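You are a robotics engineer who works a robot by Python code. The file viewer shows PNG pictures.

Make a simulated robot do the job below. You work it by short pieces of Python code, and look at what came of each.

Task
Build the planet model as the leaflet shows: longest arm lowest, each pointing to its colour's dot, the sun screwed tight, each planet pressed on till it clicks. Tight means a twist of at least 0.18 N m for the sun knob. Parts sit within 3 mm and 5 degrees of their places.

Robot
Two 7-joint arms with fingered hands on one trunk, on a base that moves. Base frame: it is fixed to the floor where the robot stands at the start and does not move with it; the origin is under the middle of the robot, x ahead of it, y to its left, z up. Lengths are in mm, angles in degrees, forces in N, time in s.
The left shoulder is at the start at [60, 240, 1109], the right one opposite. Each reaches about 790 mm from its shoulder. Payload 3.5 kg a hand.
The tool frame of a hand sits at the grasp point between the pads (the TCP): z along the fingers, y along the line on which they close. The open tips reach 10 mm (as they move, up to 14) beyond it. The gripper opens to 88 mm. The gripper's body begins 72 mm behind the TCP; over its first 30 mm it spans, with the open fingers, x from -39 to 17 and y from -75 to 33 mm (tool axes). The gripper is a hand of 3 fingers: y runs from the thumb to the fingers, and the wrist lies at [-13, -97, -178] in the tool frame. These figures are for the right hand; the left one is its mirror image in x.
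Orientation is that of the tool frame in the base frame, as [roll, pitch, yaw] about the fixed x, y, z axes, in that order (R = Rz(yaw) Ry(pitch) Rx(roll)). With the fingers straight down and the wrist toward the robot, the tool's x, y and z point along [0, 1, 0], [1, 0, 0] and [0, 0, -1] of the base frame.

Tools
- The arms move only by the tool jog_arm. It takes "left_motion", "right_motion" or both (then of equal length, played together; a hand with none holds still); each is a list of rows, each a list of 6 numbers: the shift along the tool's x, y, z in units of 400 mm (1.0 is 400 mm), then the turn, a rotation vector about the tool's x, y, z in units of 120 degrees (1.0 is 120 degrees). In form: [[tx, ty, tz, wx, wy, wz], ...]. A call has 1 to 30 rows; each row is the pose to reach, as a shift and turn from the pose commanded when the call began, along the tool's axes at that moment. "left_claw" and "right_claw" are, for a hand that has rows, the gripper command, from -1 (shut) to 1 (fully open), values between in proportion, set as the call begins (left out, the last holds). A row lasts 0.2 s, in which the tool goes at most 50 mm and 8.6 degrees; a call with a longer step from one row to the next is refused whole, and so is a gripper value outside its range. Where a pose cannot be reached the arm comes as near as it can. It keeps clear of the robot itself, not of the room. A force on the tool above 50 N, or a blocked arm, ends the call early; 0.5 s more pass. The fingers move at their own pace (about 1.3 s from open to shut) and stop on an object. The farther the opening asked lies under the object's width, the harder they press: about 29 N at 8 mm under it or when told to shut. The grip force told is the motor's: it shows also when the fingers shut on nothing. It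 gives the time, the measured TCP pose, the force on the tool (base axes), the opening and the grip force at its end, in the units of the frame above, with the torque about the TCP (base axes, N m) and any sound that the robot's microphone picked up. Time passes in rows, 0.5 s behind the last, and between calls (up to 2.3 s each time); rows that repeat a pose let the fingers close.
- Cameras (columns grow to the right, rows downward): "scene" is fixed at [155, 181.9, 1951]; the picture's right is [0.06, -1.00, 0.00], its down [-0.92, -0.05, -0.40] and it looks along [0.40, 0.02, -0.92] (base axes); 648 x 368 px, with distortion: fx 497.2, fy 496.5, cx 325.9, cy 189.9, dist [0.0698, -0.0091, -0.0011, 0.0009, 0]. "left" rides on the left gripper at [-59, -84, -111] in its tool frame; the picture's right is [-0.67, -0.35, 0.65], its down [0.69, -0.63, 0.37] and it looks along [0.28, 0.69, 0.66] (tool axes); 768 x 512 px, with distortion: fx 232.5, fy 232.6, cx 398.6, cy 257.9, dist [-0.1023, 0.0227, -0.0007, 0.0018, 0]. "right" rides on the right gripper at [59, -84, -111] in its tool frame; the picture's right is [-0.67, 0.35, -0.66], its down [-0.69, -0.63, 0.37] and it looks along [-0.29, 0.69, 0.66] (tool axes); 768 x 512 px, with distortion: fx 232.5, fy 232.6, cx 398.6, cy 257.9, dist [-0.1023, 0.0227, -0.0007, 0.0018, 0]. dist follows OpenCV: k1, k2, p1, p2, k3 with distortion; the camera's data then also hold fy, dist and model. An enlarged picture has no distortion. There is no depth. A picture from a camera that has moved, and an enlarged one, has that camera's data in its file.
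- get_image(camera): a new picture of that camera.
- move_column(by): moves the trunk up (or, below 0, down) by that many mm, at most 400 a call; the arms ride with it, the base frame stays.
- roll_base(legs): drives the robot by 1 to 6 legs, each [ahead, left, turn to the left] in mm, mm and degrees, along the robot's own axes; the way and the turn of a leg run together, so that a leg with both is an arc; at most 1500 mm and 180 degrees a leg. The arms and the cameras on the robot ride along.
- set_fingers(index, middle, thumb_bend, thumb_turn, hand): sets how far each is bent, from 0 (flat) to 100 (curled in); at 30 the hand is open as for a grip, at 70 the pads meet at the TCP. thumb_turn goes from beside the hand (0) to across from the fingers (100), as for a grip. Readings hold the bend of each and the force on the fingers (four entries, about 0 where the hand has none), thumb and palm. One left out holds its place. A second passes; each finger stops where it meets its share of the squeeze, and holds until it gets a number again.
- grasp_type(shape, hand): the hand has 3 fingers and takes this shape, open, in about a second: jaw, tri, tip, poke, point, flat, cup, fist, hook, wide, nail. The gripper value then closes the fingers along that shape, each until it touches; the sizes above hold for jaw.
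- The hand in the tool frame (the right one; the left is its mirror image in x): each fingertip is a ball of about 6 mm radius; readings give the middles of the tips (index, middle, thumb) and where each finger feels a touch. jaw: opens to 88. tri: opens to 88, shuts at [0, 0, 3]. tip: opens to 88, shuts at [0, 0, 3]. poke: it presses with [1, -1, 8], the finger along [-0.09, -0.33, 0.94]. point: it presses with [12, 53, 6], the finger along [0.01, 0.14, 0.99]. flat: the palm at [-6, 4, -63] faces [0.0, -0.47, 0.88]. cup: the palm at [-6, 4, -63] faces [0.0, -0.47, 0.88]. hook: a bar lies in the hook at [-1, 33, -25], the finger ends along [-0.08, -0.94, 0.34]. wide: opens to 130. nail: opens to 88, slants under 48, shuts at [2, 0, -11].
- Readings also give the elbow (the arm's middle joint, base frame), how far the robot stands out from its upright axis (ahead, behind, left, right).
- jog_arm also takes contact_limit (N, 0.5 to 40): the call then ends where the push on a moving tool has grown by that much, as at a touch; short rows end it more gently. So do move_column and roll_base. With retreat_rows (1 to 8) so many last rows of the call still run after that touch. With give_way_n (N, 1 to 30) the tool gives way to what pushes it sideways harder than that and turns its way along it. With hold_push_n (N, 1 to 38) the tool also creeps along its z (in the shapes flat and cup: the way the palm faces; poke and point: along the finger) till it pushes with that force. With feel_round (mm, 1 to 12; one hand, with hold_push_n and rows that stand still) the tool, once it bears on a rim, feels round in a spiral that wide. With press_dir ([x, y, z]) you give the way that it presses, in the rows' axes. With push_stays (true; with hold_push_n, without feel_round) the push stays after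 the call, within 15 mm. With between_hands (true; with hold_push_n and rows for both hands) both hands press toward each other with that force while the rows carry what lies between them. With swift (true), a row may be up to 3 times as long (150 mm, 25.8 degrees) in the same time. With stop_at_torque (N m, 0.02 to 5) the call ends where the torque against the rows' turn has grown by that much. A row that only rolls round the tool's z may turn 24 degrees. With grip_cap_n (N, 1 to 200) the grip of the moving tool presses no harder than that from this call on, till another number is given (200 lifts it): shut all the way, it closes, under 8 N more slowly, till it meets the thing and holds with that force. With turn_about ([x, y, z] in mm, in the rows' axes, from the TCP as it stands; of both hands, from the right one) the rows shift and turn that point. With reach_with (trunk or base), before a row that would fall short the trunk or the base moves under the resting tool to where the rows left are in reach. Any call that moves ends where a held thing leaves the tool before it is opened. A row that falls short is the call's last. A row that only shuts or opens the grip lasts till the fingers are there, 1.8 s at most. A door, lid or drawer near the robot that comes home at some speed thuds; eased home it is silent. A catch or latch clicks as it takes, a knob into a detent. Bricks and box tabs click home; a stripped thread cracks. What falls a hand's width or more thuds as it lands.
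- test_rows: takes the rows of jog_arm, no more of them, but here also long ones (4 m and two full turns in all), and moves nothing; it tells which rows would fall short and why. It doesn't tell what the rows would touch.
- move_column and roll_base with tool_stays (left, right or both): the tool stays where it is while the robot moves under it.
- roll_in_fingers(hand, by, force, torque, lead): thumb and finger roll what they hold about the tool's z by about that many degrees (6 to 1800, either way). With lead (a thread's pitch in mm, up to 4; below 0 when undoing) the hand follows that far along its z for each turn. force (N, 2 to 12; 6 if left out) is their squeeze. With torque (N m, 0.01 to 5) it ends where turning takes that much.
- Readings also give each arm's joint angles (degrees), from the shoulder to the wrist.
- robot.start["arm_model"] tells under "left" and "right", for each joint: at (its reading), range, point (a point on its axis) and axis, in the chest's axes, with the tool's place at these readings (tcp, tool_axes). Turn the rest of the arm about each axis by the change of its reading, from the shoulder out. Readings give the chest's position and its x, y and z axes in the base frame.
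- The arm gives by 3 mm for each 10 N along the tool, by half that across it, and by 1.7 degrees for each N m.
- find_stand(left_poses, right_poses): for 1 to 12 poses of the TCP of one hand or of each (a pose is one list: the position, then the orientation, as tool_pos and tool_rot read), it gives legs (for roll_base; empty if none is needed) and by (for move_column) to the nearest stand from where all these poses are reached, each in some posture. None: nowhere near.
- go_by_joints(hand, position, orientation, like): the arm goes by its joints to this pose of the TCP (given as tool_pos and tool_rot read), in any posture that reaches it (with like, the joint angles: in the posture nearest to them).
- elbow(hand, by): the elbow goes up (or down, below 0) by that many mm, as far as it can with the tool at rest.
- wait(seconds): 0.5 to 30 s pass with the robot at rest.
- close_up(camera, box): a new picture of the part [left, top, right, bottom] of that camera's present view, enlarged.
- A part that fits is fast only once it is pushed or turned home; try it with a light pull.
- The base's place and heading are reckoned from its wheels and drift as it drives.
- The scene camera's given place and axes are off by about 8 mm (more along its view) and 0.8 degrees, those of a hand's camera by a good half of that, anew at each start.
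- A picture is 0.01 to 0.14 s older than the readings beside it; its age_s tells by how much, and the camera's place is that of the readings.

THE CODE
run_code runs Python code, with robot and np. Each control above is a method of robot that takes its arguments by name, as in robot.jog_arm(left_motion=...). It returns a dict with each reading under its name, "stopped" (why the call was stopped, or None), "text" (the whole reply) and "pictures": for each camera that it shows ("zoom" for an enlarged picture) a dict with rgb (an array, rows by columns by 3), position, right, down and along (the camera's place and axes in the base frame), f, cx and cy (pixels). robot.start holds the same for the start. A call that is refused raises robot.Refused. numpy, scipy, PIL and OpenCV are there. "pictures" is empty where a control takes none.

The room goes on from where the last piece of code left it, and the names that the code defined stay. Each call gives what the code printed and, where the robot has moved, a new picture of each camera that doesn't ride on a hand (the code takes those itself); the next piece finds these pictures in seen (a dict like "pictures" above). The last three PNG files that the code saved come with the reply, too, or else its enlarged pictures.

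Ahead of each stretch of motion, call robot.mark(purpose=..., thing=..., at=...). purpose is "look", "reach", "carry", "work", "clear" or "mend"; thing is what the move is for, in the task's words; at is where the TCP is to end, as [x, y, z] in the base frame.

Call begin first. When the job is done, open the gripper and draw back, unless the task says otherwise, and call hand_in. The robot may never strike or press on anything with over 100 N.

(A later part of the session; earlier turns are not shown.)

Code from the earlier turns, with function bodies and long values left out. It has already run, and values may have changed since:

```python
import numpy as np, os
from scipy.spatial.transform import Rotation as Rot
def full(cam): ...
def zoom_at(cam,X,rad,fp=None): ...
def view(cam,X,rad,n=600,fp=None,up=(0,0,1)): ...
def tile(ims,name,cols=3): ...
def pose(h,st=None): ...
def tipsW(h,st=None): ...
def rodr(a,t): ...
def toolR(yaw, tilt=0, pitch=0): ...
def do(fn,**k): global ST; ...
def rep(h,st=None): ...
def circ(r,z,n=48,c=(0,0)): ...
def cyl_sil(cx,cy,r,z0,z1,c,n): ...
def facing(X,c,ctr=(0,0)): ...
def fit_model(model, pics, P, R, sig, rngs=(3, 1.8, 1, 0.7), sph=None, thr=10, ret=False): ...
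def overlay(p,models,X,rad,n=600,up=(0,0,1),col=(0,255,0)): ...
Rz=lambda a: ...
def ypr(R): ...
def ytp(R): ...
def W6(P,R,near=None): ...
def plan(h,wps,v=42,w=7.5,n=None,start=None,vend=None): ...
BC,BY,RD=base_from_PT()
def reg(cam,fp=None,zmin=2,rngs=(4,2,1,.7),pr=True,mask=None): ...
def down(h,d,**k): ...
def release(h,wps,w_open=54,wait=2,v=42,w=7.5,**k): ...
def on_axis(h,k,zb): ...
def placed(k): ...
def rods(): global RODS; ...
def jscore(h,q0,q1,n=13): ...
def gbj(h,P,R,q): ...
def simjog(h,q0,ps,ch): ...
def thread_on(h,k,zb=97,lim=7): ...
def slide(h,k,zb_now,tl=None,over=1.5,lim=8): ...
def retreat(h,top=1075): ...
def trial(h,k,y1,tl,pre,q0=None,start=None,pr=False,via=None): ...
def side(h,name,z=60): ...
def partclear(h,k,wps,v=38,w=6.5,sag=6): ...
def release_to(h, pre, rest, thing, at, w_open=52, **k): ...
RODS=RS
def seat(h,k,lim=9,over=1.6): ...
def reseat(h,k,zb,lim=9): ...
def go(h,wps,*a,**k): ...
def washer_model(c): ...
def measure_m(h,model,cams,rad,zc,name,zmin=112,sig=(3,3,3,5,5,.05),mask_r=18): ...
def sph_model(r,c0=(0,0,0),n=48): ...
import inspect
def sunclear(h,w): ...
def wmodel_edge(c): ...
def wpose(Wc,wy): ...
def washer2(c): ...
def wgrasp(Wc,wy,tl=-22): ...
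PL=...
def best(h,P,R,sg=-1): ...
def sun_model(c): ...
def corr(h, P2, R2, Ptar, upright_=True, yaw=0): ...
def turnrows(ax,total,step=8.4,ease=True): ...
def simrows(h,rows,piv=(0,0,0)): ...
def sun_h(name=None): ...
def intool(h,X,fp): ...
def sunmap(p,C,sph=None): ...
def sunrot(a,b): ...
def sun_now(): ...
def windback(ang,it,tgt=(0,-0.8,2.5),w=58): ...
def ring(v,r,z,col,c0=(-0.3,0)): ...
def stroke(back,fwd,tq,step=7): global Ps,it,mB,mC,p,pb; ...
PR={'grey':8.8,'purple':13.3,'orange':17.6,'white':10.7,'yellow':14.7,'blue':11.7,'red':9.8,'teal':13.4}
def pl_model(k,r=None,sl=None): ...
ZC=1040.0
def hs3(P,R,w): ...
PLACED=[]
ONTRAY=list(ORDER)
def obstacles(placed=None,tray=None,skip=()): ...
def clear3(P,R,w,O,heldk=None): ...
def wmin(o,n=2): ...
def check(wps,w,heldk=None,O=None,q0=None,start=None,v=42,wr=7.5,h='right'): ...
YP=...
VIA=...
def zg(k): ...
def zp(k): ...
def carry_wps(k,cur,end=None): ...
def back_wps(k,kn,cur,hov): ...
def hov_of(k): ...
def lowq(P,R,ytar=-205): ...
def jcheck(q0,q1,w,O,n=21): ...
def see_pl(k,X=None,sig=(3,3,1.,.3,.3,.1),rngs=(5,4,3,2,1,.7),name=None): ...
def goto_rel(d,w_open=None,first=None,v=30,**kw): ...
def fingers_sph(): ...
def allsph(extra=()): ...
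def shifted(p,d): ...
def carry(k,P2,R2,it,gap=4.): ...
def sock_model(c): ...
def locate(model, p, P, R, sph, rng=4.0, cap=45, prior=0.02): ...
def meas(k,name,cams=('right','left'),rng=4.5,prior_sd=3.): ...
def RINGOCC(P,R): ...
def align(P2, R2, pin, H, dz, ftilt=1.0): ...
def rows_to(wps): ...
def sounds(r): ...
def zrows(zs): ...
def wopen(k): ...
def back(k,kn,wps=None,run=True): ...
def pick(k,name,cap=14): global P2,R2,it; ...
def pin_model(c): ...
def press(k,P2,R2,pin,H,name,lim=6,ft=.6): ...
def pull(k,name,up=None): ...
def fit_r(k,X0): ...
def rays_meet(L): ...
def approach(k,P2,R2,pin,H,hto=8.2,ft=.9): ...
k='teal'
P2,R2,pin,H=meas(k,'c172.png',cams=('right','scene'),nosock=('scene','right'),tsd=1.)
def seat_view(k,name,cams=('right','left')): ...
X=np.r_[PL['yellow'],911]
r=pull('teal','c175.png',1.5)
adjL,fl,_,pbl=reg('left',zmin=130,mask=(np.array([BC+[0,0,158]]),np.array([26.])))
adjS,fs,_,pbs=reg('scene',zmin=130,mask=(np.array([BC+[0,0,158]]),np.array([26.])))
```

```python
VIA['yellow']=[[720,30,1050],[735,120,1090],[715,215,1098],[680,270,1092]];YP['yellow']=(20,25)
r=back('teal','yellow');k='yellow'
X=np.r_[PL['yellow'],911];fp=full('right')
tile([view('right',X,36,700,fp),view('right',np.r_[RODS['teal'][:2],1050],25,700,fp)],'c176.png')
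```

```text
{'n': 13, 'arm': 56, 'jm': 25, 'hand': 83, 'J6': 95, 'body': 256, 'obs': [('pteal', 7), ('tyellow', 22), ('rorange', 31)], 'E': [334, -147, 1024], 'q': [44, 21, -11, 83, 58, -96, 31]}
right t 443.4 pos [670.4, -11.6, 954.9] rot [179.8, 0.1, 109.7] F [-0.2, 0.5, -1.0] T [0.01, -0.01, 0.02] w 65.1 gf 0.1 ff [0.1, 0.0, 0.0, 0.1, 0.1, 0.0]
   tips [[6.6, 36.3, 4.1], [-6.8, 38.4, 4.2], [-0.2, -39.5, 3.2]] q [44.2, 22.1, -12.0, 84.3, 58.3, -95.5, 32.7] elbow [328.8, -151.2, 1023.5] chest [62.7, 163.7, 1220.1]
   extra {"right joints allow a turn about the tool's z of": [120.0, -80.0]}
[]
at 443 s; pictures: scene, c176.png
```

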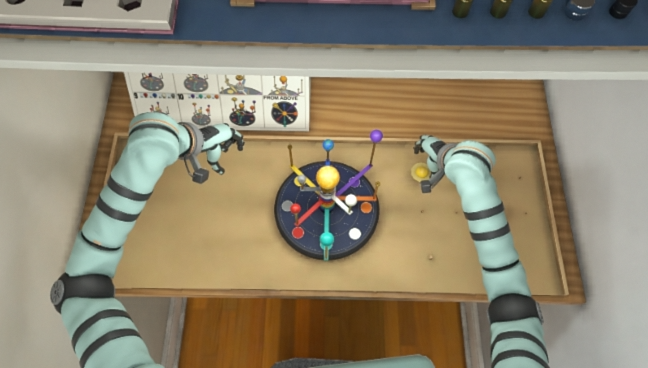

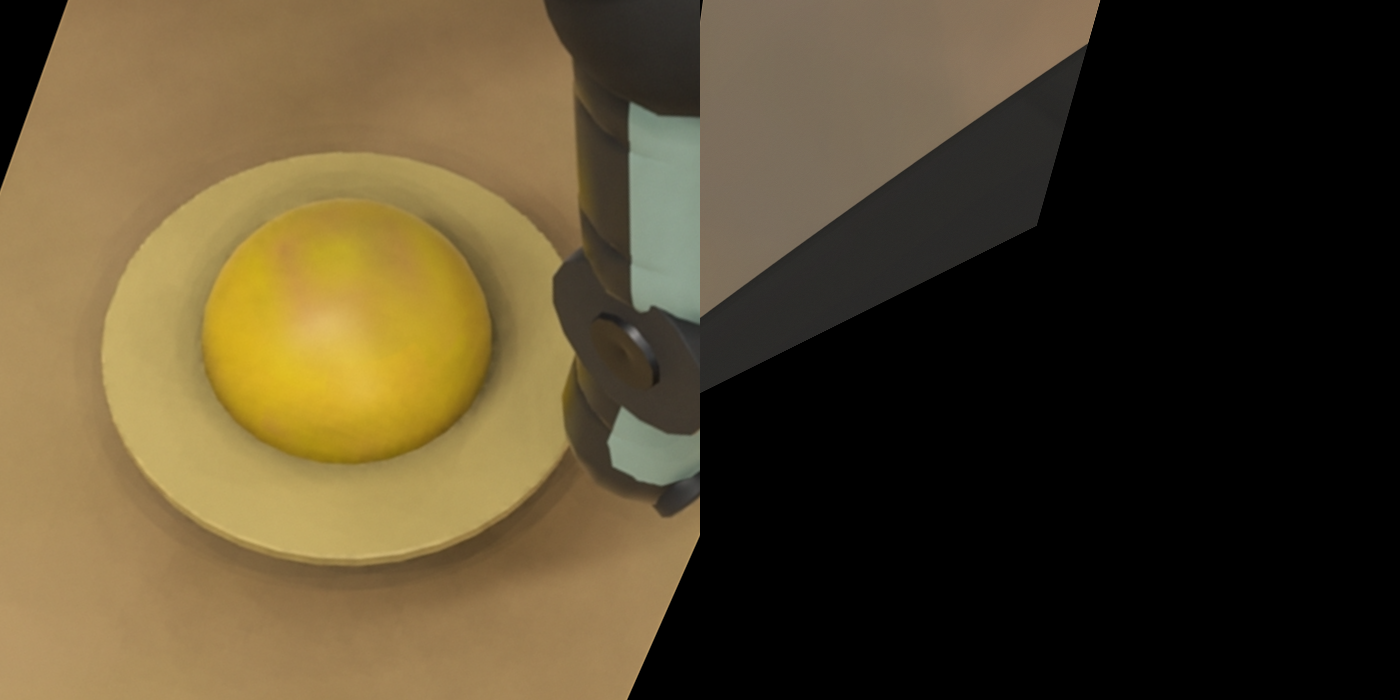

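```python
RR=[25.];RT=[0.75]
def sat_model(c,sock=False):
    r0=PR['yellow'];E=[];X,T,_=sph_model(r0,n=48)(c)[0];q=X[:,2]>RT[0]+.5;E.append((X[q],T[q],1.))
    def vis(X):
        d=c-X;d/=np.linalg.norm(d,axis=1)[:,None];t=-(X*d).sum(1);return (np.linalg.norm(X+t[:,None]*d,axis=1)>r0+.5)|(t<0)
    X,T=circ(r0,RT[0],40);f=facing(X,c);q=f>.3;E.append((X[q],T[q],.6))
    X,T=circ(RR[0],RT[0],72);f=facing(X,c);q=(f<0)&vis(X);E.append((X[q],T[q],1.))
    X,T=circ(RR[0],-RT[0],72);f=facing(X,c);q=f>0;E.append((X[q],T[q],1.))
    return E
_pl_model=pl_model
def pl_model(k,r=None,sl=None): return sat_model if k=='yellow' else _pl_model(k,r,sl)
p=zoom_at('right',X,36,fp);ps_=zoom_at('scene',X,36)
C,_,info,sd=fit_model(lambda c:sat_model(c)[:2],[p],X,np.eye(3),[5,5,5,.1,.1,.1],rngs=(3,2,1,.7));print('ball',C,info,sd[:3])
for R0 in(24.5,25,25.5,26):
    RR[0]=R0;P2,R2,info,sd=fit_model(lambda c:sat_model(c)[2:],[p],X,np.eye(3),[5,5,5,3,3,.1],rngs=(3,2,1,.7),sph=fingers_sph());print(R0,P2,ypr(R2),info)
```

```text
ball [673.01 -11.93 910.8 ] [(34, 34)] [0.46 0.13 0.61]
Traceback (most recent call last):
  File "code205", line 15, in <module>
    RR[0]=R0;P2,R2,info,sd=fit_model(lambda c:sat_model(c)[2:],[p],X,np.eye(3),[5,5,5,3,3,.1],rngs=(3,2,1,.7),sph=fingers_sph());print(R0,P2,ypr(R2),info)
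                                                                                                                  ~~~~~~~~~~~^^
  File "code166", line 6, in fingers_sph
    Pt,Rt=pose('right');t=np.array(ST['right_fingertips']);S=[]
          ~~~~^^^^^^^^^
  File "code8", line 5, in pose
    st=st or ST; return np.array(st[h+'_tool_pos'],float),RT(st[h+'_tool_rot'])
                                                          ~~^^^^^^^^^^^^^^^^^^^
TypeError: 'list' object is not callable
at 443 s; pictures: 1197_zoom.png, 1199_zoom.png
```

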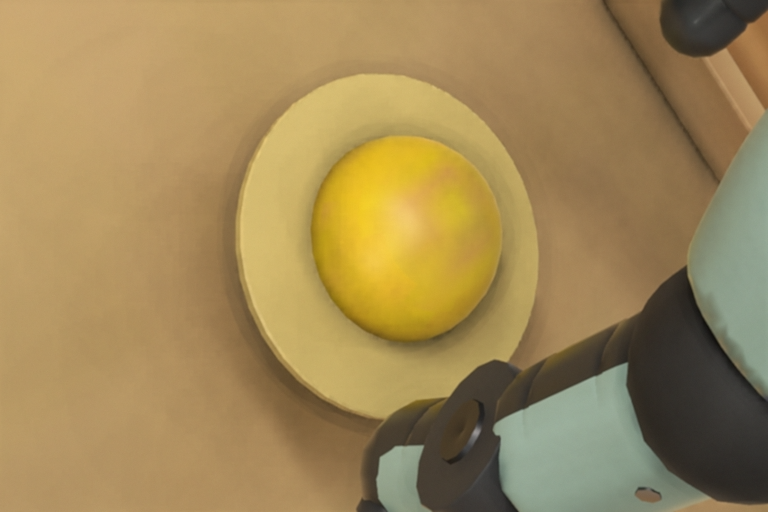

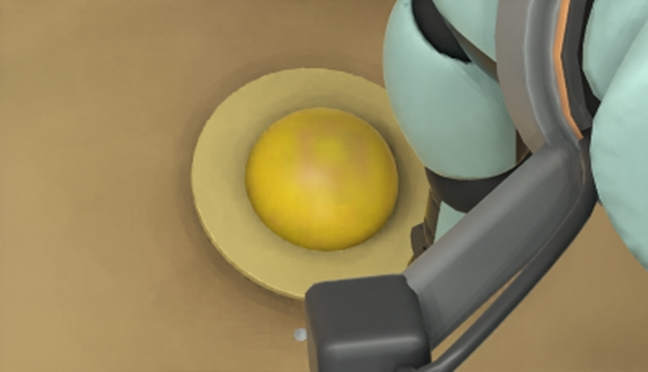

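```python
def RT(e): return Rot.from_euler('xyz',e,degrees=True).as_matrix()
RTH=[0.75]
exec(inspect.getsource(sat_model).replace('RT[0]','RTH[0]'),globals())
print(pose('right'),ytp(pose('right')[1]))
for R0 in(24.5,25,25.5,26):
    RR[0]=R0;P2,R2,info,sd=fit_model(lambda c:sat_model(c)[2:],[p],X,np.eye(3),[5,5,5,3,3,.1],rngs=(3,2,1,.7),sph=fingers_sph());print(R0,P2,ypr(R2),info)
```

```text
(array([670.4, -11.6, 954.9]), array([[-0.34,  0.94,  0.  ],
       [ 0.94,  0.34, -0.  ],
       [-0.  ,  0.  , -1.  ]])) [19.7 -0.1 -0.2]
24.5 [670.61 -11.34 914.18] [-0.   -0.22 -0.17] [(61, 59)]
25 [672.66 -11.84 911.05] [-0.   -0.23 -0.17] [(61, 59)]
25.5 [674.71 -12.34 907.93] [-0.   -0.23 -0.17] [(61, 59)]
26 [676.75 -12.83 904.82] [-0.   -0.21 -0.16] [(61, 59)]
at 443 s; pictures: none, as the robot has not moved
```

```python
RR[0]=25.
def see_sat(X,sig,rngs=(3,2,1,.7)):
    fp=full('right');p=zoom_at('right',X,34,fp)
    P2,R2,info,sd=fit_model(sat_model,[p],X,np.eye(3),list(sig),rngs=rngs,sph=fingers_sph());it=intool('right',P2,fp);Pt,Rt=pose('right')
    print(P2,'tilt',ypr(R2)[1:],info,'sd',sd[:5],'in tool',it,'cam',Rt.T@(fp['position']-Pt))
    return P2,R2,it,overlay(p,[(sat_model,P2,R2)],P2,34,620)
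P2,R2,it,o1=see_sat(np.array([672.7,-11.8,911.]),(3,3,3,2,2,.1))
TGS=np.array([0,-0.6,2.0])
r=goto_rel(it-TGS,v=20);rep('right')
P2,R2,it,o2=see_sat(P2,(3,3,3,2,2,.1));tile([o1,o2],'c179.png')
```

```text
[672.42 -11.81 911.38] tilt [ 0.13 -0.34] [(96, 93)] sd [0.23 0.06 0.35 0.36 0.33] in tool [ 0.6   1.1  42.32] cam [  57.8   -87.33 -115.75]
right t 444.6 pos [673.6, -9.1, 914.9] rot [179.8, 0.1, 109.8] F [-0.1, 0.4, 0.2] T [0.01, 0.0, 0.0] w 65.1 gf 0.0 ff [0.0, 0.0, 0.0, 0.0, 0.1, 0.0]
   tips [[6.6, 36.3, 4.1], [-6.8, 38.4, 4.2], [-0.2, -39.5, 3.2]] q [42.0, 21.1, -13.7, 80.4, 54.1, -87.6, 28.5] elbow [319.8, -150.5, 1018.3] chest [62.7, 163.8, 1220.1]
   extra {"right joints allow a turn about the tool's z of": [110.0, -70.0]}
[671.43 -11.35 912.58] tilt [-0.02  0.06] [(69, 65)] sd [0.54 0.08 0.62 0.5  0.42] in tool [-0.79 -1.38  2.51] cam [  58.61  -89.33 -117.15]
at 445 s; pictures: scene, c179.png
```

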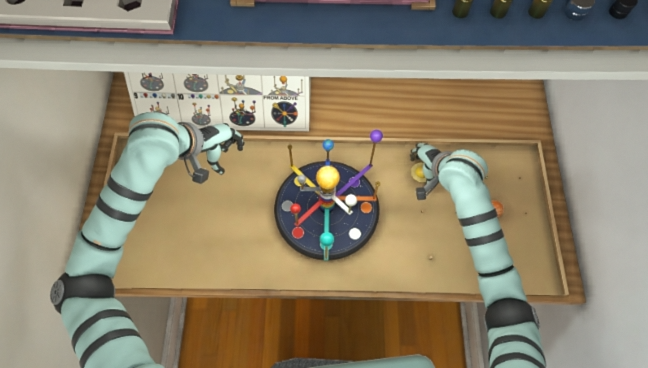

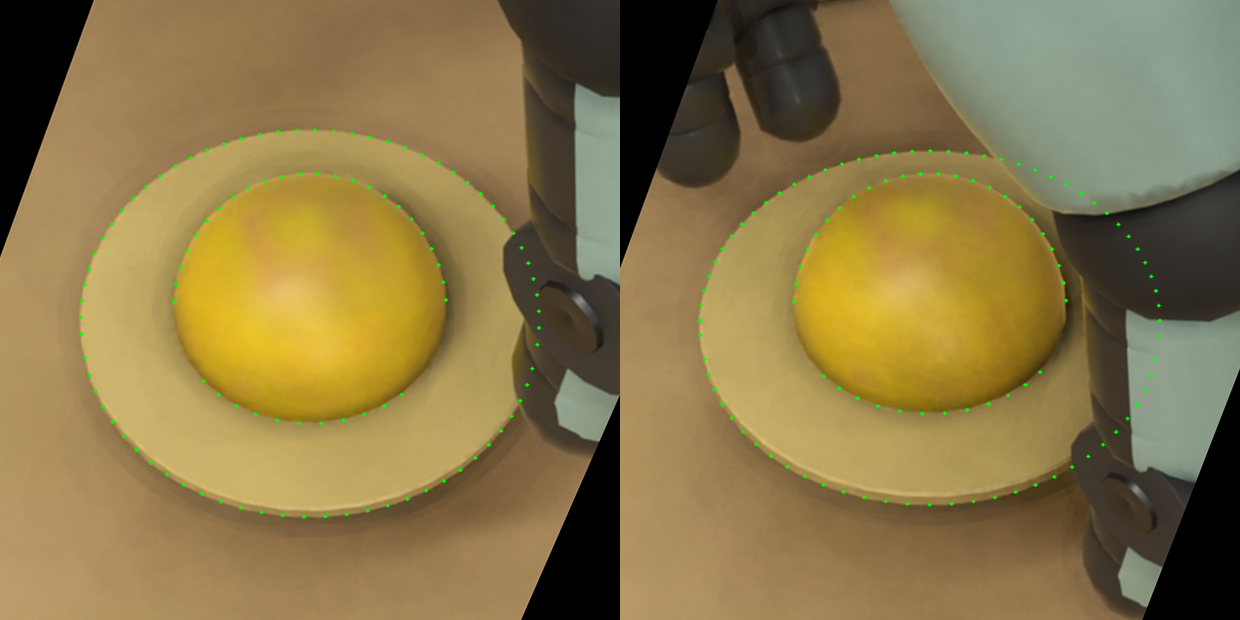

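```python
d=np.array([-0.8,-0.6,0.8])
r=do('jog_arm',right_motion=[list(d/400)+[0,0,0]]*6,right_claw=-1,grip_cap_n=9);rep('right')
P2,R2,it,o2=see_sat(P2,(3,3,3,5,5,.1));tile([o2],'c180.png')
```

```text
right t 446.2 pos [671.2, -10.0, 914.0] rot [179.8, 0.1, 109.7] F [-0.8, 0.3, 0.3] T [-0.04, -0.02, -0.02] w 43.8 gf 9.1 ff [3.5, 4.3, 0.0, 0.0, 8.2, 0.1]
   tips [[8.1, 28.0, 2.4], [-8.0, 26.5, 2.8], [-0.5, -30.2, 2.1]] q [41.8, 21.2, -13.7, 80.6, 54.1, -87.6, 28.5] elbow [322.5, -147.9, 1015.3] chest [62.6, 163.8, 1220.1]
   extra {'left_mean force': [0.23, 0.09, 0.23], 'right_mean force': [0.21, -0.17, -0.16], 'right_touch': [[7.1, 23.8, 3.4], [-6.3, 23.1, 1.3], [0.5, -25.8, 1.0]], "right joints allow a turn about the tool's z of": [110.0, -70.0]}
[672.42 -10.07 911.71] tilt [-0.59  2.72] [(61, 56)] sd [0.63 0.08 0.66 0.63 0.71] in tool [0.73 0.8  1.98] cam [  58.    -87.58 -116.64]
at 446 s; pictures: scene, c180.png
```

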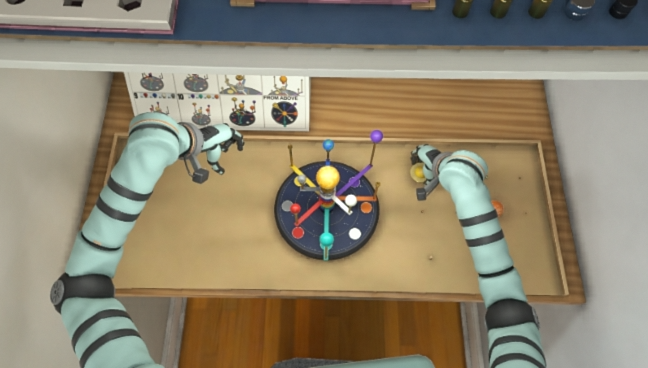

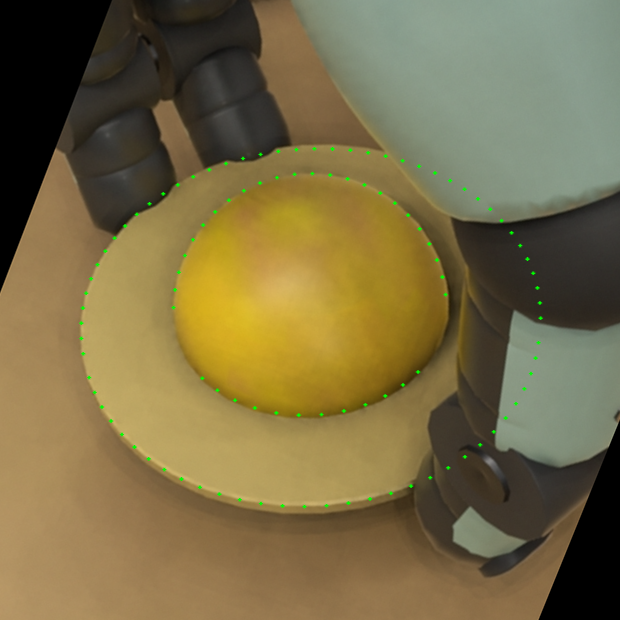

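```python
robot.mark(purpose='carry',thing='yellow planet',at=[float(RODS[k][0]),float(RODS[k][1]),1065.])
r=do('jog_arm',right_motion=zrows([2,7,14]));rep('right')
def sat_model(c,sock=False):
    r0=PR['yellow'];E=[];X,T,_=sph_model(r0,n=48)(c)[0];q=X[:,2]>RTH[0]+.5;E.append((X[q],T[q],1.))
    def vis(X):
        d=c-X;d/=np.linalg.norm(d,axis=1)[:,None];t=-(X*d).sum(1);return (np.linalg.norm(X+t[:,None]*d,axis=1)>r0+.5)|(t<0)
    X,T=circ(r0,RTH[0],40);f=facing(X,c);q=f>.3;E.append((X[q],T[q],.6))
    X,T=circ(RR[0],RTH[0],72);f=facing(X,c);q=(f<0)&vis(X);E.append((X[q],T[q],1.))
    X,T=circ(RR[0],-RTH[0],72);f=facing(X,c);q=f>0;E.append((X[q],T[q],1.))
    return E
def sat_best(pics,X,R0,sph,sig=(2,2,1.5,6,6,.1)):
    best=None
    for a in(-4,0,4):
        for b in(-4,0,4):
            o=fit_model(sat_model,pics,X,Rot.from_rotvec(np.radians([a,b,0])).as_matrix()@R0,list(sig),rngs=(2.5,1.5,1,.6),sph=sph)
            s=sum(i[1] for i in o[2])
            if best is None or s>best[0]: best=(s,o)
    return best[1]
Pt,Rt=pose('right');X=Pt+Rt@[0.3,0,2];fp=full('right');p=zoom_at('right',X,34,fp)
P2,R2,info,sd=sat_best([p],X,R2,fingers_sph());it=intool('right',P2,fp);print(P2,ypr(R2),info,sd,it)
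tile([overlay(p,[(sat_model,P2,R2)],P2,34,620),view('left',X,40,620)],'c181.png')
```

```text
STOPPED: stopped in row 3 (right hand): the held thing left the tool; the commanded pose is now the measured one
right t 447.4 pos [672.9, -10.7, 924.1] rot [179.8, 0.1, 109.7] F [0.8, 0.5, 0.6] T [0.01, -0.02, -0.02] w 23.0 gf 4.9 ff [1.9, 0.2, 0.0, 0.1, 0.6, 0.0]
   tips [[6.7, 16.0, 2.5], [-7.4, 12.4, 1.7], [0.3, -12.3, -0.2]] q [42.3, 21.4, -13.4, 81.5, 55.0, -89.2, 29.4] elbow [324.0, -147.1, 1017.0] chest [62.8, 163.9, 1220.2]
   extra {'right_touch': [[6.5, 12.0, 5.6], None, [2.9, -8.3, 3.6]], "right joints allow a turn about the tool's z of": [110.0, -70.0], 'stopped in row 3 (right hand)': 'the held thing left the tool; the commanded pose is now the measured one'}
[671.91  -6.1  922.6 ] [-0.22  5.43  8.14] [(20, 18)] [0.71 0.2  0.72 0.92 0.99 0.1 ] [6.35 0.99 0.59]
at 447 s; pictures: scene, c181.png
```

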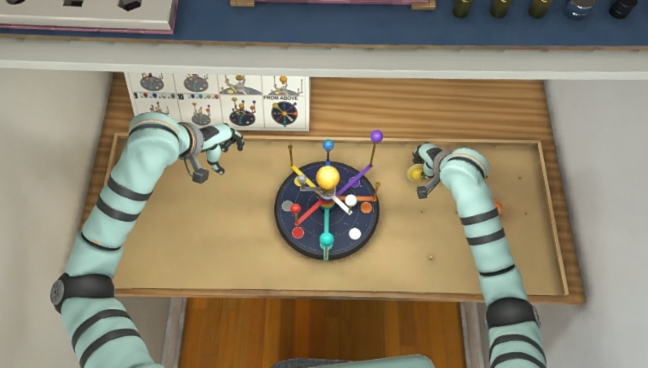

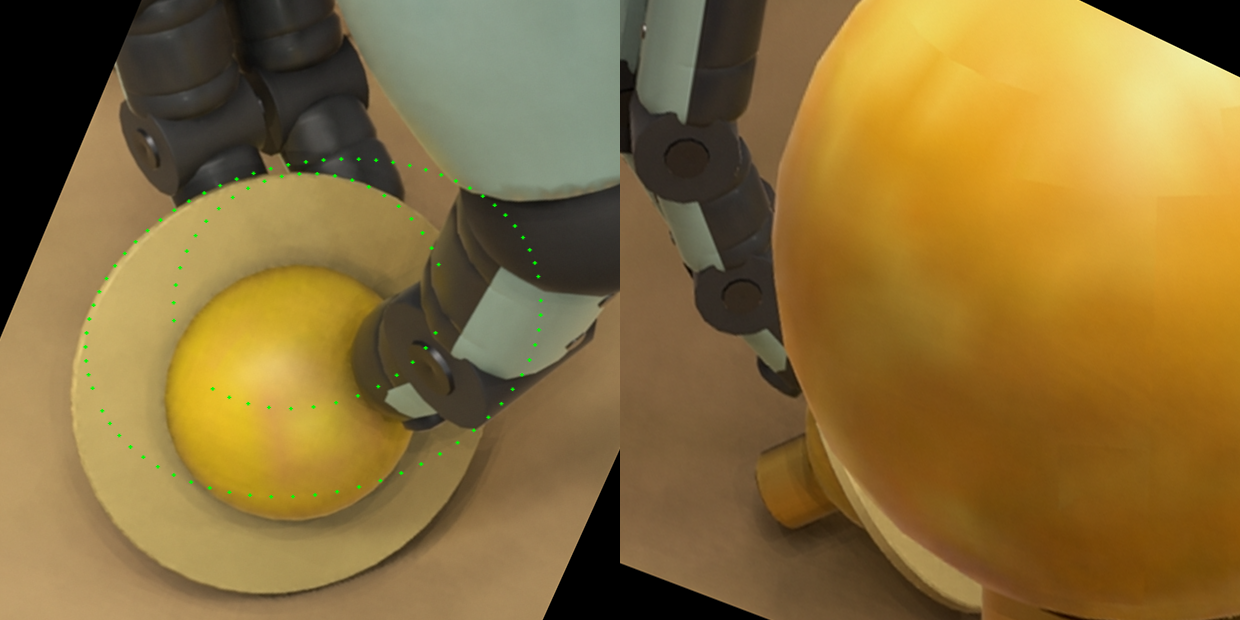

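```python
robot.mark(purpose='mend',thing='yellow planet (tipped over)',at=[672.,-10.,924.])
r=do('wait',seconds=0.5);rep('right')
X=np.array([668,-8,910.]);fp=full('right');fl=full('left');fs=full('scene')
tile([view('right',X,40,620,fp),view('left',X,40,620,fl),view('scene',X,40,620,fs,up=(1,0,0))],'c182.png')
print(tipsW('right'))
```

```text
right t 447.9 pos [672.6, -11.0, 924.6] rot [179.6, 0.3, 109.9] F [2.2, 1.1, 3.1] T [0.02, -0.08, -0.02] w 19.7 gf 5.3 ff [3.4, 0.4, 0.0, 0.1, 0.4, 0.1]
   tips [[7.3, 15.2, 3.1], [-8.6, 12.1, 2.3], [1.4, -11.7, 1.6]] q [42.2, 21.4, -13.3, 81.7, 55.0, -89.3, 29.5] elbow [323.9, -151.1, 1016.7] chest [62.7, 164.0, 1220.2]
   extra {'left_mean force': [-0.01, -0.07, -0.18], 'right_mean force': [1.49, 0.34, 1.92], 'right_touch': [[7.6, 11.8, 6.8], [-7.0, 7.7, -1.1], [3.0, -8.3, 3.6]]}
[[684.43   1.03 921.57]
 [686.92 -14.97 922.43]
 [661.14 -13.67 922.91]]
at 448 s; pictures: scene, c182.png
```

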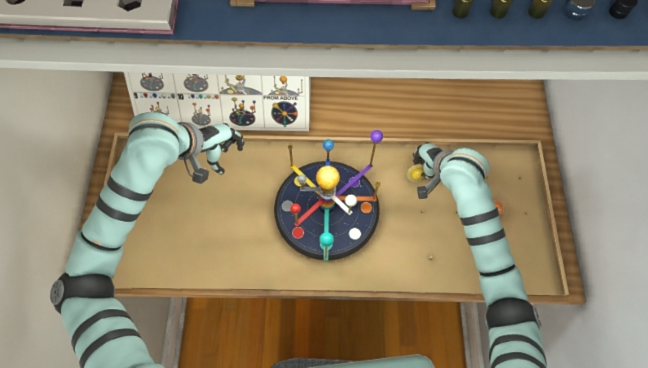

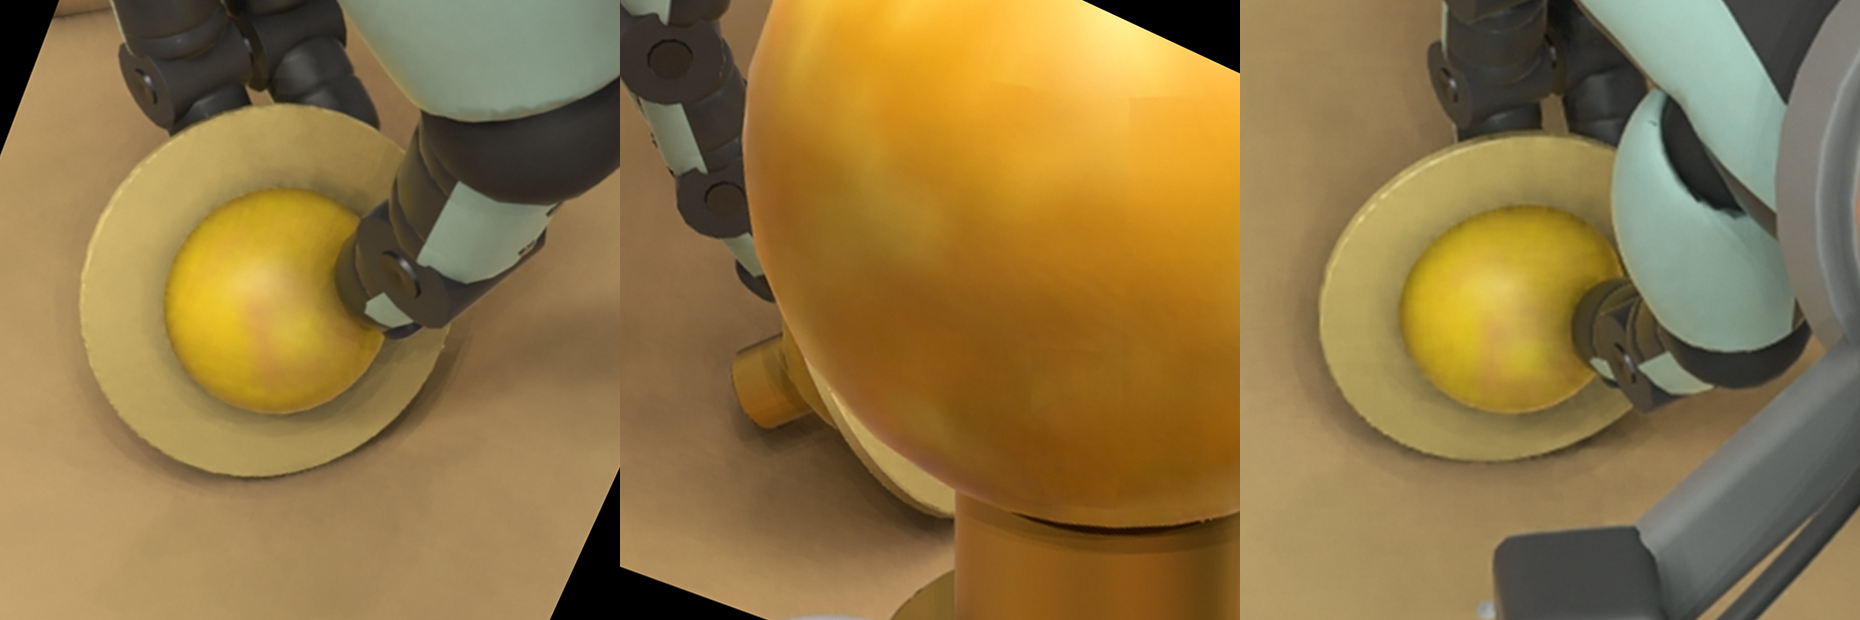

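```python
Pt,Rt=pose('right');cur=W6(Pt,Rt)
robot.mark(purpose='mend',thing='yellow planet: let it settle',at=[float(cur[0]-6),float(cur[1]),float(cur[2]+34)])
r=release('right',[cur+[-2,0,16,0,0,0],cur+[-8,0,36,6,0,0]],w_open=46,wait=2,v=25);rep('right');print(sounds(r))
X=np.array([668,-8,908.]);fp=full('right');fl=full('left');fs=full('scene')
tile([view('right',X,45,620,fp),view('left',X,45,620,fl),view('scene',X,45,620,fs,up=(1,0,0))],'c183.png')
```

```text
right t 450.7 pos [663.0, -10.9, 958.8] rot [179.7, 0.3, 115.7] F [-1.3, 0.2, 0.8] T [0.04, 0.0, 0.02] w 44.6 gf 0.0 ff [0.0, 0.0, 0.0, 0.1, 0.1, 0.0]
   tips [[6.7, 29.5, 2.6], [-7.8, 27.8, 3.2], [0.1, -29.0, 2.4]] q [43.9, 23.5, -11.8, 85.6, 63.3, -96.3, 27.8] elbow [330.8, -157.0, 1027.9] chest [62.8, 163.7, 1220.1]
   extra {"right joints allow a turn about the tool's z of": [130.0, -80.0]}
[]
at 451 s; pictures: scene, c183.png
```

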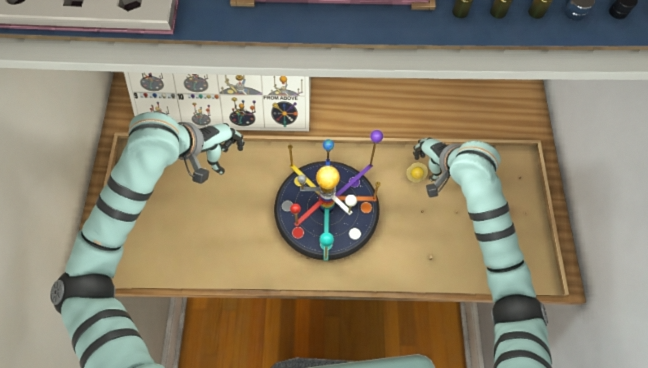

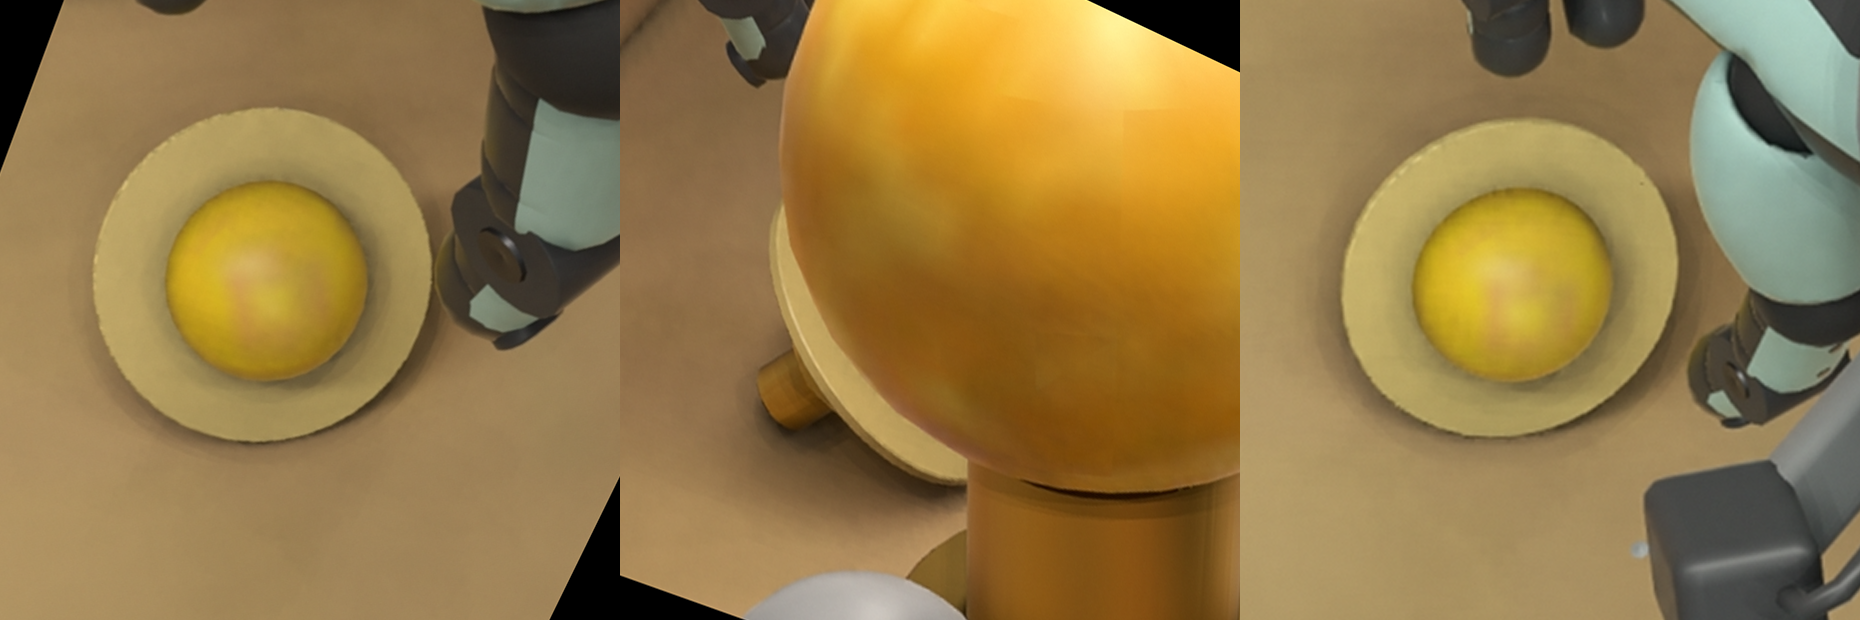

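```python
def Rtilt(az,tl): return Rz(az)@rodr([0,1,0],np.radians(tl))
pr_=zoom_at('right',X,42,fp);ps_=zoom_at('scene',X,42,fs);pl_=zoom_at('left',X,42,fl)
X0=np.array([670,-2,907.3])
Cr=locate(sph_model(14.9),pr_,X0,np.eye(3),None,9.,prior=.001)[0];Cs=locate(sph_model(14.9),ps_,X0,np.eye(3),None,9.,prior=.001)[0]
f_=lambda p,C:p['position']+(C-p['position'])*(907.3-p['position'][2])/(C[2]-p['position'][2]);print(f_(pr_,Cr),f_(ps_,Cs))
def sat_full(c):
    E=sat_model(c)
    def vis(X):
        d=c-X;t=-X[:,2]/d[:,2];Y=X+t[:,None]*d;return np.hypot(Y[:,0],Y[:,1])>25.5
    for X,T,w in cyl_sil(0,0,5.42,-22,-16,c,6):
        q=vis(X)
        if q.any(): E.append((X[q],T[q],w))
    return [e for e in E if len(e[0])]
for pics,C0 in(([pr_],f_(pr_,Cr)),([ps_],f_(ps_,Cs))):
    res=[]
    for az in(165,175,185,195,205):
        P2,R2,info,sd=fit_model(sat_full,pics,C0,Rtilt(az,48.6),[2,2,1,5,5,8],rngs=(2.5,1.5,1,.6),sph=fingers_sph());n=R2[:,2]
        res.append((info[0][1],P2.round(1),round(np.degrees(np.arctan2(n[1],n[0]))%360,1),round(np.degrees(np.arccos(n[2])),1),R2))
    for x in res: print(x[:4])
    if pics[0] is pr_: bst=max(res,key=lambda x:x[0]);Py,Ry=bst[1],bst[4]
tile([overlay(p,[(sat_full,Py,Ry)],Py,36,620) for p in(pr_,pl_,ps_)],'c184.png')
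```

```text
[673.82  -2.77 907.3 ] [671.33  -3.17 907.3 ]
(91, array([673.9,  -2.1, 908.2]), np.float64(187.0), np.float64(49.0))
(91, array([673.9,  -2.1, 908.2]), np.float64(187.2), np.float64(49.0))
(90, array([673.9,  -2.1, 908.2]), np.float64(187.4), np.float64(49.0))
(90, array([673.9,  -2.1, 908.2]), np.float64(187.6), np.float64(48.9))
(91, array([673.9,  -2.1, 908.3]), np.float64(187.6), np.float64(49.0))
(103, array([672.8,  -2.2, 907.4]), np.float64(187.6), np.float64(49.1))
(104, array([672.8,  -2.2, 907.4]), np.float64(187.6), np.float64(49.2))
(104, array([672.8,  -2.2, 907.4]), np.float64(187.6), np.float64(49.1))
(104, array([672.8,  -2.2, 907.4]), np.float64(187.8), np.float64(49.1))
(104, array([672.8,  -2.2, 907.4]), np.float64(187.8), np.float64(49.1))
at 451 s; pictures: c184.png
```

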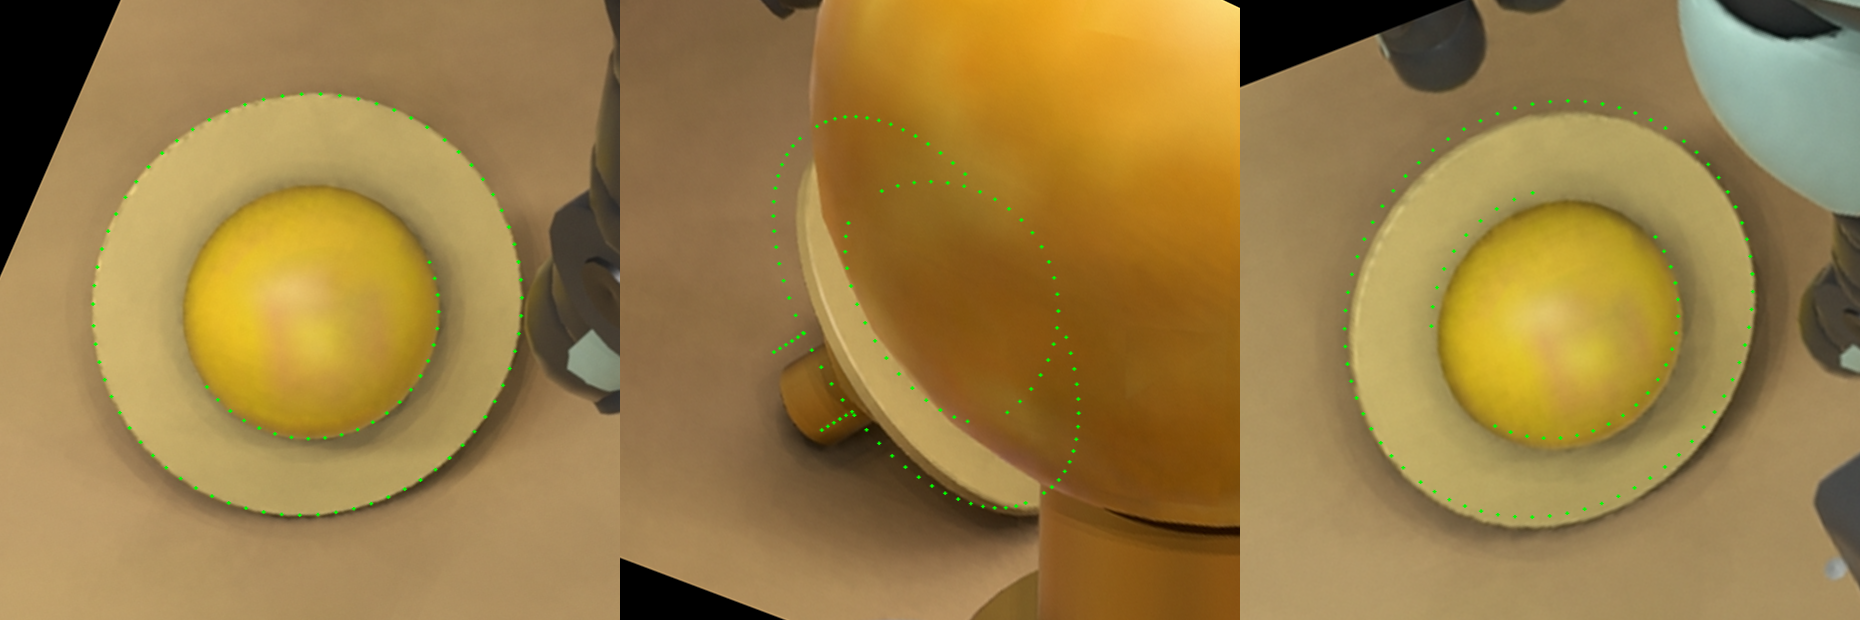

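```python
Py=np.array([673.4,-2.2,907.9]);Ry=Rtilt(187.5,49.0);n=Ry[:,2];PL['yellow']=(673.4,-2.2)
Pt,Rt=pose('right');cur=W6(Pt,Rt)
def floorclear(wps,w,start=None):
    return min((hs3(P,R,w)[0][:,2]-hs3(P,R,w)[1]).min() for P,R in plan('right',wps,start=start))-888.5
O=obstacles(tray=['orange'],skip=('ryellow',))
for phi in(0,-15,10):
    Rg=toolR(97.5,-49,0)@rodr([0,0,1],np.radians(phi));g=W6(Py+n*10,Rg,90);hv=W6(Py+n*38,Rg,90);print(phi,g.round(1),(Rg[:,2]@n).round(3))
    wps=[np.r_[(cur[:3]+hv[:3])/2+[0,0,6],(cur[3:]+hv[3:])/2],hv]
    q,ep,d=check(wps,38,None,O);print('  to',d,floorclear(wps,38))
    q,ep2,d=check([g],38,None,O,q,ep);print('  in',d,floorclear([g],38,ep))
    e=np.r_[RODS['yellow'][:2],ZC+6.5+5+23+10,40,0,0]
    pts=[g[:3]+[0,0,18],[705,20,1000],[738,110,1085],[718,212,1102],[680,270,1098],e[:3]+[6,-5,7]];ss=[0.03,.45,.8,.93,1,1]
    wc=[np.r_[p,g[3:]+(e[3:]-g[3:])*s] for p,s in zip(pts,ss)]+[e]
    q,ep3,d=check(wc,28,None,O,q,ep2);print('  carry',d,floorclear(wc,28,ep2))
```

```text
0 [665.9  -3.2 914.5  97.5 -49.    0. ] -1.0
  to {'n': 14, 'arm': 49, 'jm': 46, 'hand': 183, 'J6': 64, 'body': 250, 'obs': [('torange', 55), ('rpurple', 58), ('rorange', 61)], 'E': [269, -216, 1002], 'q': [31, 32, -16, 91, 86, -64, -79]} 30.201744162996874
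  in {'n': 3, 'arm': 40, 'jm': 52, 'hand': 184, 'J6': 62, 'body': 249, 'obs': [('torange', 39), ('rorange', 63), ('rpurple', 65)], 'E': [282, -200, 1002], 'q': [33, 30, -16, 83, 87, -63, -85]} 11.832091351262761
  carry {'n': 16, 'arm': 29, 'jm': 24, 'hand': 56, 'J6': 63, 'body': 246, 'obs': [('ppurple', 17), ('rpurple', 30), ('pblue', 38)], 'E': [404, 14, 1168], 'q': [82, 1, -32, 55, 67, -92, 39]} 24.967557456452028
-15 [665.9  -3.2 914.5 119.7 -46.8  16.6] -1.0
  to {'n': 16, 'arm': 52, 'jm': 46, 'hand': 191, 'J6': 77, 'body': 255, 'obs': [('torange', 50), ('rpurple', 56), ('rorange', 59)], 'E': [286, -205, 1008], 'q': [34, 31, -15, 89, 88, -78, -84]} 25.51128463095597
  in {'n': 3, 'arm': 46, 'jm': 51, 'hand': 192, 'J6': 75, 'body': 254, 'obs': [('torange', 34), ('rorange', 63), ('rpurple', 68)], 'E': [298, -189, 1010], 'q': [37, 28, -15, 81, 87, -76, -90]} 7.141631819221857
  carry {'n': 17, 'arm': 27, 'jm': 24, 'hand': 54, 'J6': 76, 'body': 244, 'obs': [('ppurple', 13), ('rpurple', 25), ('pblue', 37)], 'E': [403, 15, 1166], 'q': [81, 1, -31, 55, 67, -92, 39]} 22.098897149228378
10 [665.9  -3.2 914.5  82.5 -48.  -11.3] -1.0
  to {'n': 12, 'arm': 46, 'jm': 46, 'hand': 182, 'J6': 53, 'body': 250, 'obs': [('rpurple', 60), ('rorange', 63), ('torange', 64)], 'E': [258, -225, 1001], 'q': [28, 34, -18, 92, 85, -54, -75]} 32.413746947326445
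  in {'n': 3, 'arm': 36, 'jm': 52, 'hand': 182, 'J6': 52, 'body': 248, 'obs': [('torange', 50), ('rorange', 64), ('rpurple', 65)], 'E': [272, -209, 1000], 'q': [31, 31, -19, 84, 87, -52, -81]} 14.044094135592331
  carry {'n': 15, 'arm': 31, 'jm': 24, 'hand': 58, 'J6': 52, 'body': 247, 'obs': [('ppurple', 21), ('rpurple', 34), ('pblue', 38)], 'E': [404, 12, 1170], 'q': [82, 2, -33, 55, 68, -91, 39]} 27.73834271367116
at 451 s; pictures: none, as the robot has not moved
```

```python
Rg=toolR(97.5,-49,0)@rodr([0,0,1],np.radians(8));g=W6(Py+n*10,Rg,90);hv=W6(Py+n*36,Rg,90)
wps=[np.r_[(cur[:3]+hv[:3])/2+[0,0,6],(cur[3:]+hv[3:])/2],hv]
robot.mark(purpose='mend',thing='yellow planet: grip it by its dome',at=[float(x) for x in g[:3]])
r=go('right',wps,w_open=38);rep('right')
def see_sat2(Py,Ry,sig=(3,3,2,3,3,4),rngs=(3.5,2.5,1.5,1,.6)):
    fp=full('right');p=zoom_at('right',Py,36,fp)
    P2,R2,info,sd=fit_model(sat_full,[p],Py,Ry,list(sig),rngs=rngs,sph=fingers_sph());it=intool('right',P2,fp);Pt,Rt=pose('right')
    print(P2,'axis in tool',(Rt.T@R2[:,2]).round(3),info,'sd',sd[:5],'in tool',it,'cam',Rt.T@(fp['position']-Pt))
    return P2,R2,it,overlay(p,[(sat_full,P2,R2)],P2,34,620)
P2,R2,it,o1=see_sat2(Py,Ry);tile([o1,view('scene',Py,45,620,up=(1,0,0))],'c186.png')
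```

```text
right t 453.6 pos [645.7, -6.1, 932.3] rot [171.1, 48.3, 175.5] F [-0.6, 0.7, -0.3] T [-0.01, 0.01, 0.01] w 35.8 gf 0.2 ff [0.0, 0.1, 0.0, 0.0, 0.0, 0.0]
   tips [[7.7, 24.6, 3.9], [-8.2, 24.2, 2.6], [0.1, -25.0, 3.4]] q [28.6, 33.4, -17.0, 92.0, 85.0, -56.6, -75.5] elbow [256.8, -220.8, 996.9] chest [62.3, 163.4, 1220.3]
   extra {"right joints allow a turn about the tool's z of": [70.0, -280.0]}
[674.17   0.08 907.73] axis in tool [-0.01  0.   -1.  ] [(77, 71)] sd [0.45 0.31 0.18 2.49 0.53] in tool [ 0.31  2.61 36.44] cam [  58.68  -87.96 -115.37]
at 454 s; pictures: scene, c186.png
```

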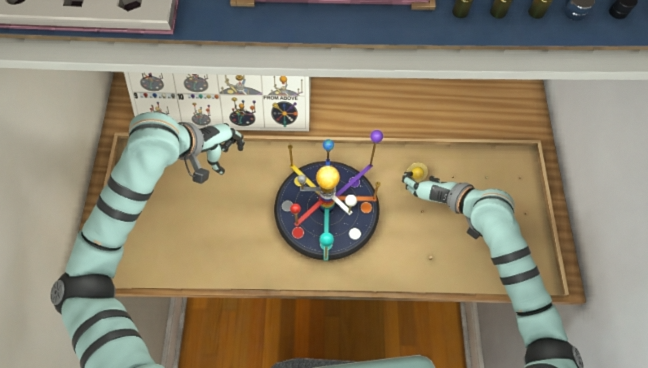

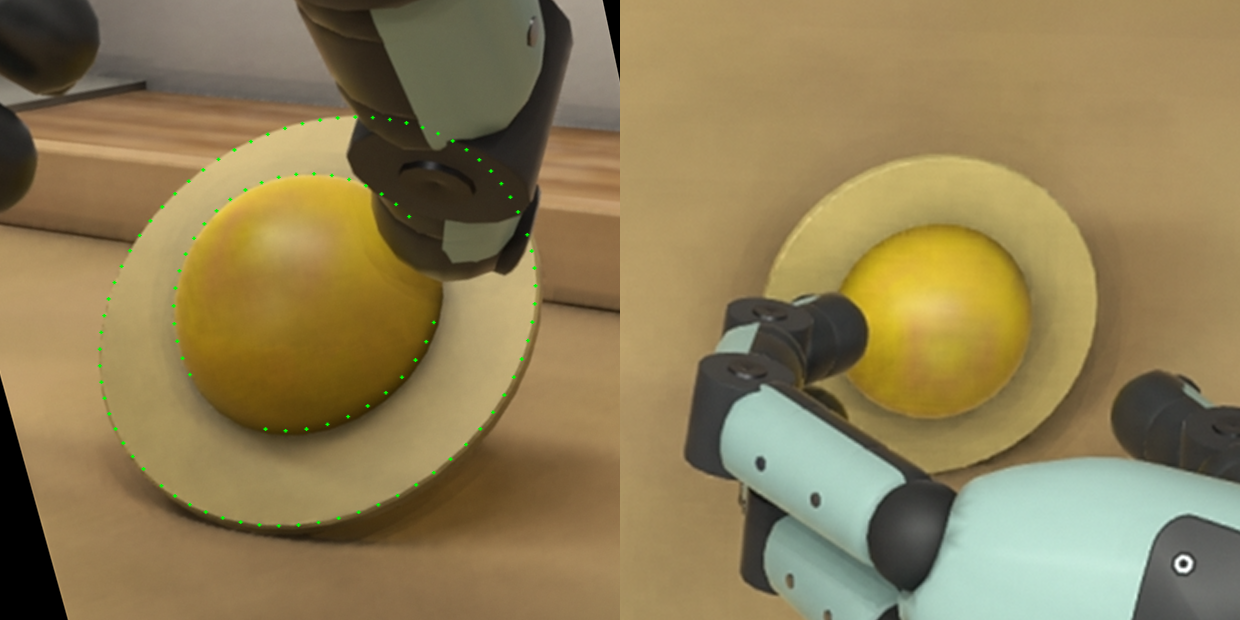

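```python
Pt,Rt=pose('right');d=it-np.array([0,-0.3,12.3])
rows=[list(np.array([d[0]*a,d[1]*a,d[2]*s])/400)+[0,0,0] for a,s in((.5,.25),(1,.6),(1,.88),(1,1))]
r=do('jog_arm',right_motion=rows);rep('right')
P2,R2,it,o1=see_sat2(P2,R2,rngs=(2.5,1.5,1,.6));tile([o1,view('scene',Py,40,620,up=(1,0,0)),view('left',Py,40,620)],'c187.png')
```

```text
right t 454.8 pos [665.3, -0.9, 914.2] rot [170.9, 48.1, 175.2] F [0.1, 0.2, 0.5] T [-0.01, 0.01, -0.01] w 35.8 gf 0.0 ff [0.0, 0.0, 0.0, 0.0, 0.0, 0.0]
   tips [[7.7, 24.6, 3.9], [-8.2, 24.2, 2.6], [0.1, -25.0, 3.4]] q [30.9, 30.9, -17.7, 85.4, 85.9, -55.1, -80.5] elbow [271.7, -203.0, 1001.2] chest [62.4, 163.5, 1220.3]
   extra {"right joints allow a turn about the tool's z of": [70.0, -280.0]}
[674.83   0.6  906.84] axis in tool [-0.02 -0.01 -1.  ] [(54, 51)] sd [0.65 0.59 0.23 2.48 0.76] in tool [-0.86  0.49 13.1 ] cam [  59.28  -88.01 -117.95]
at 455 s; pictures: scene, c187.png
```

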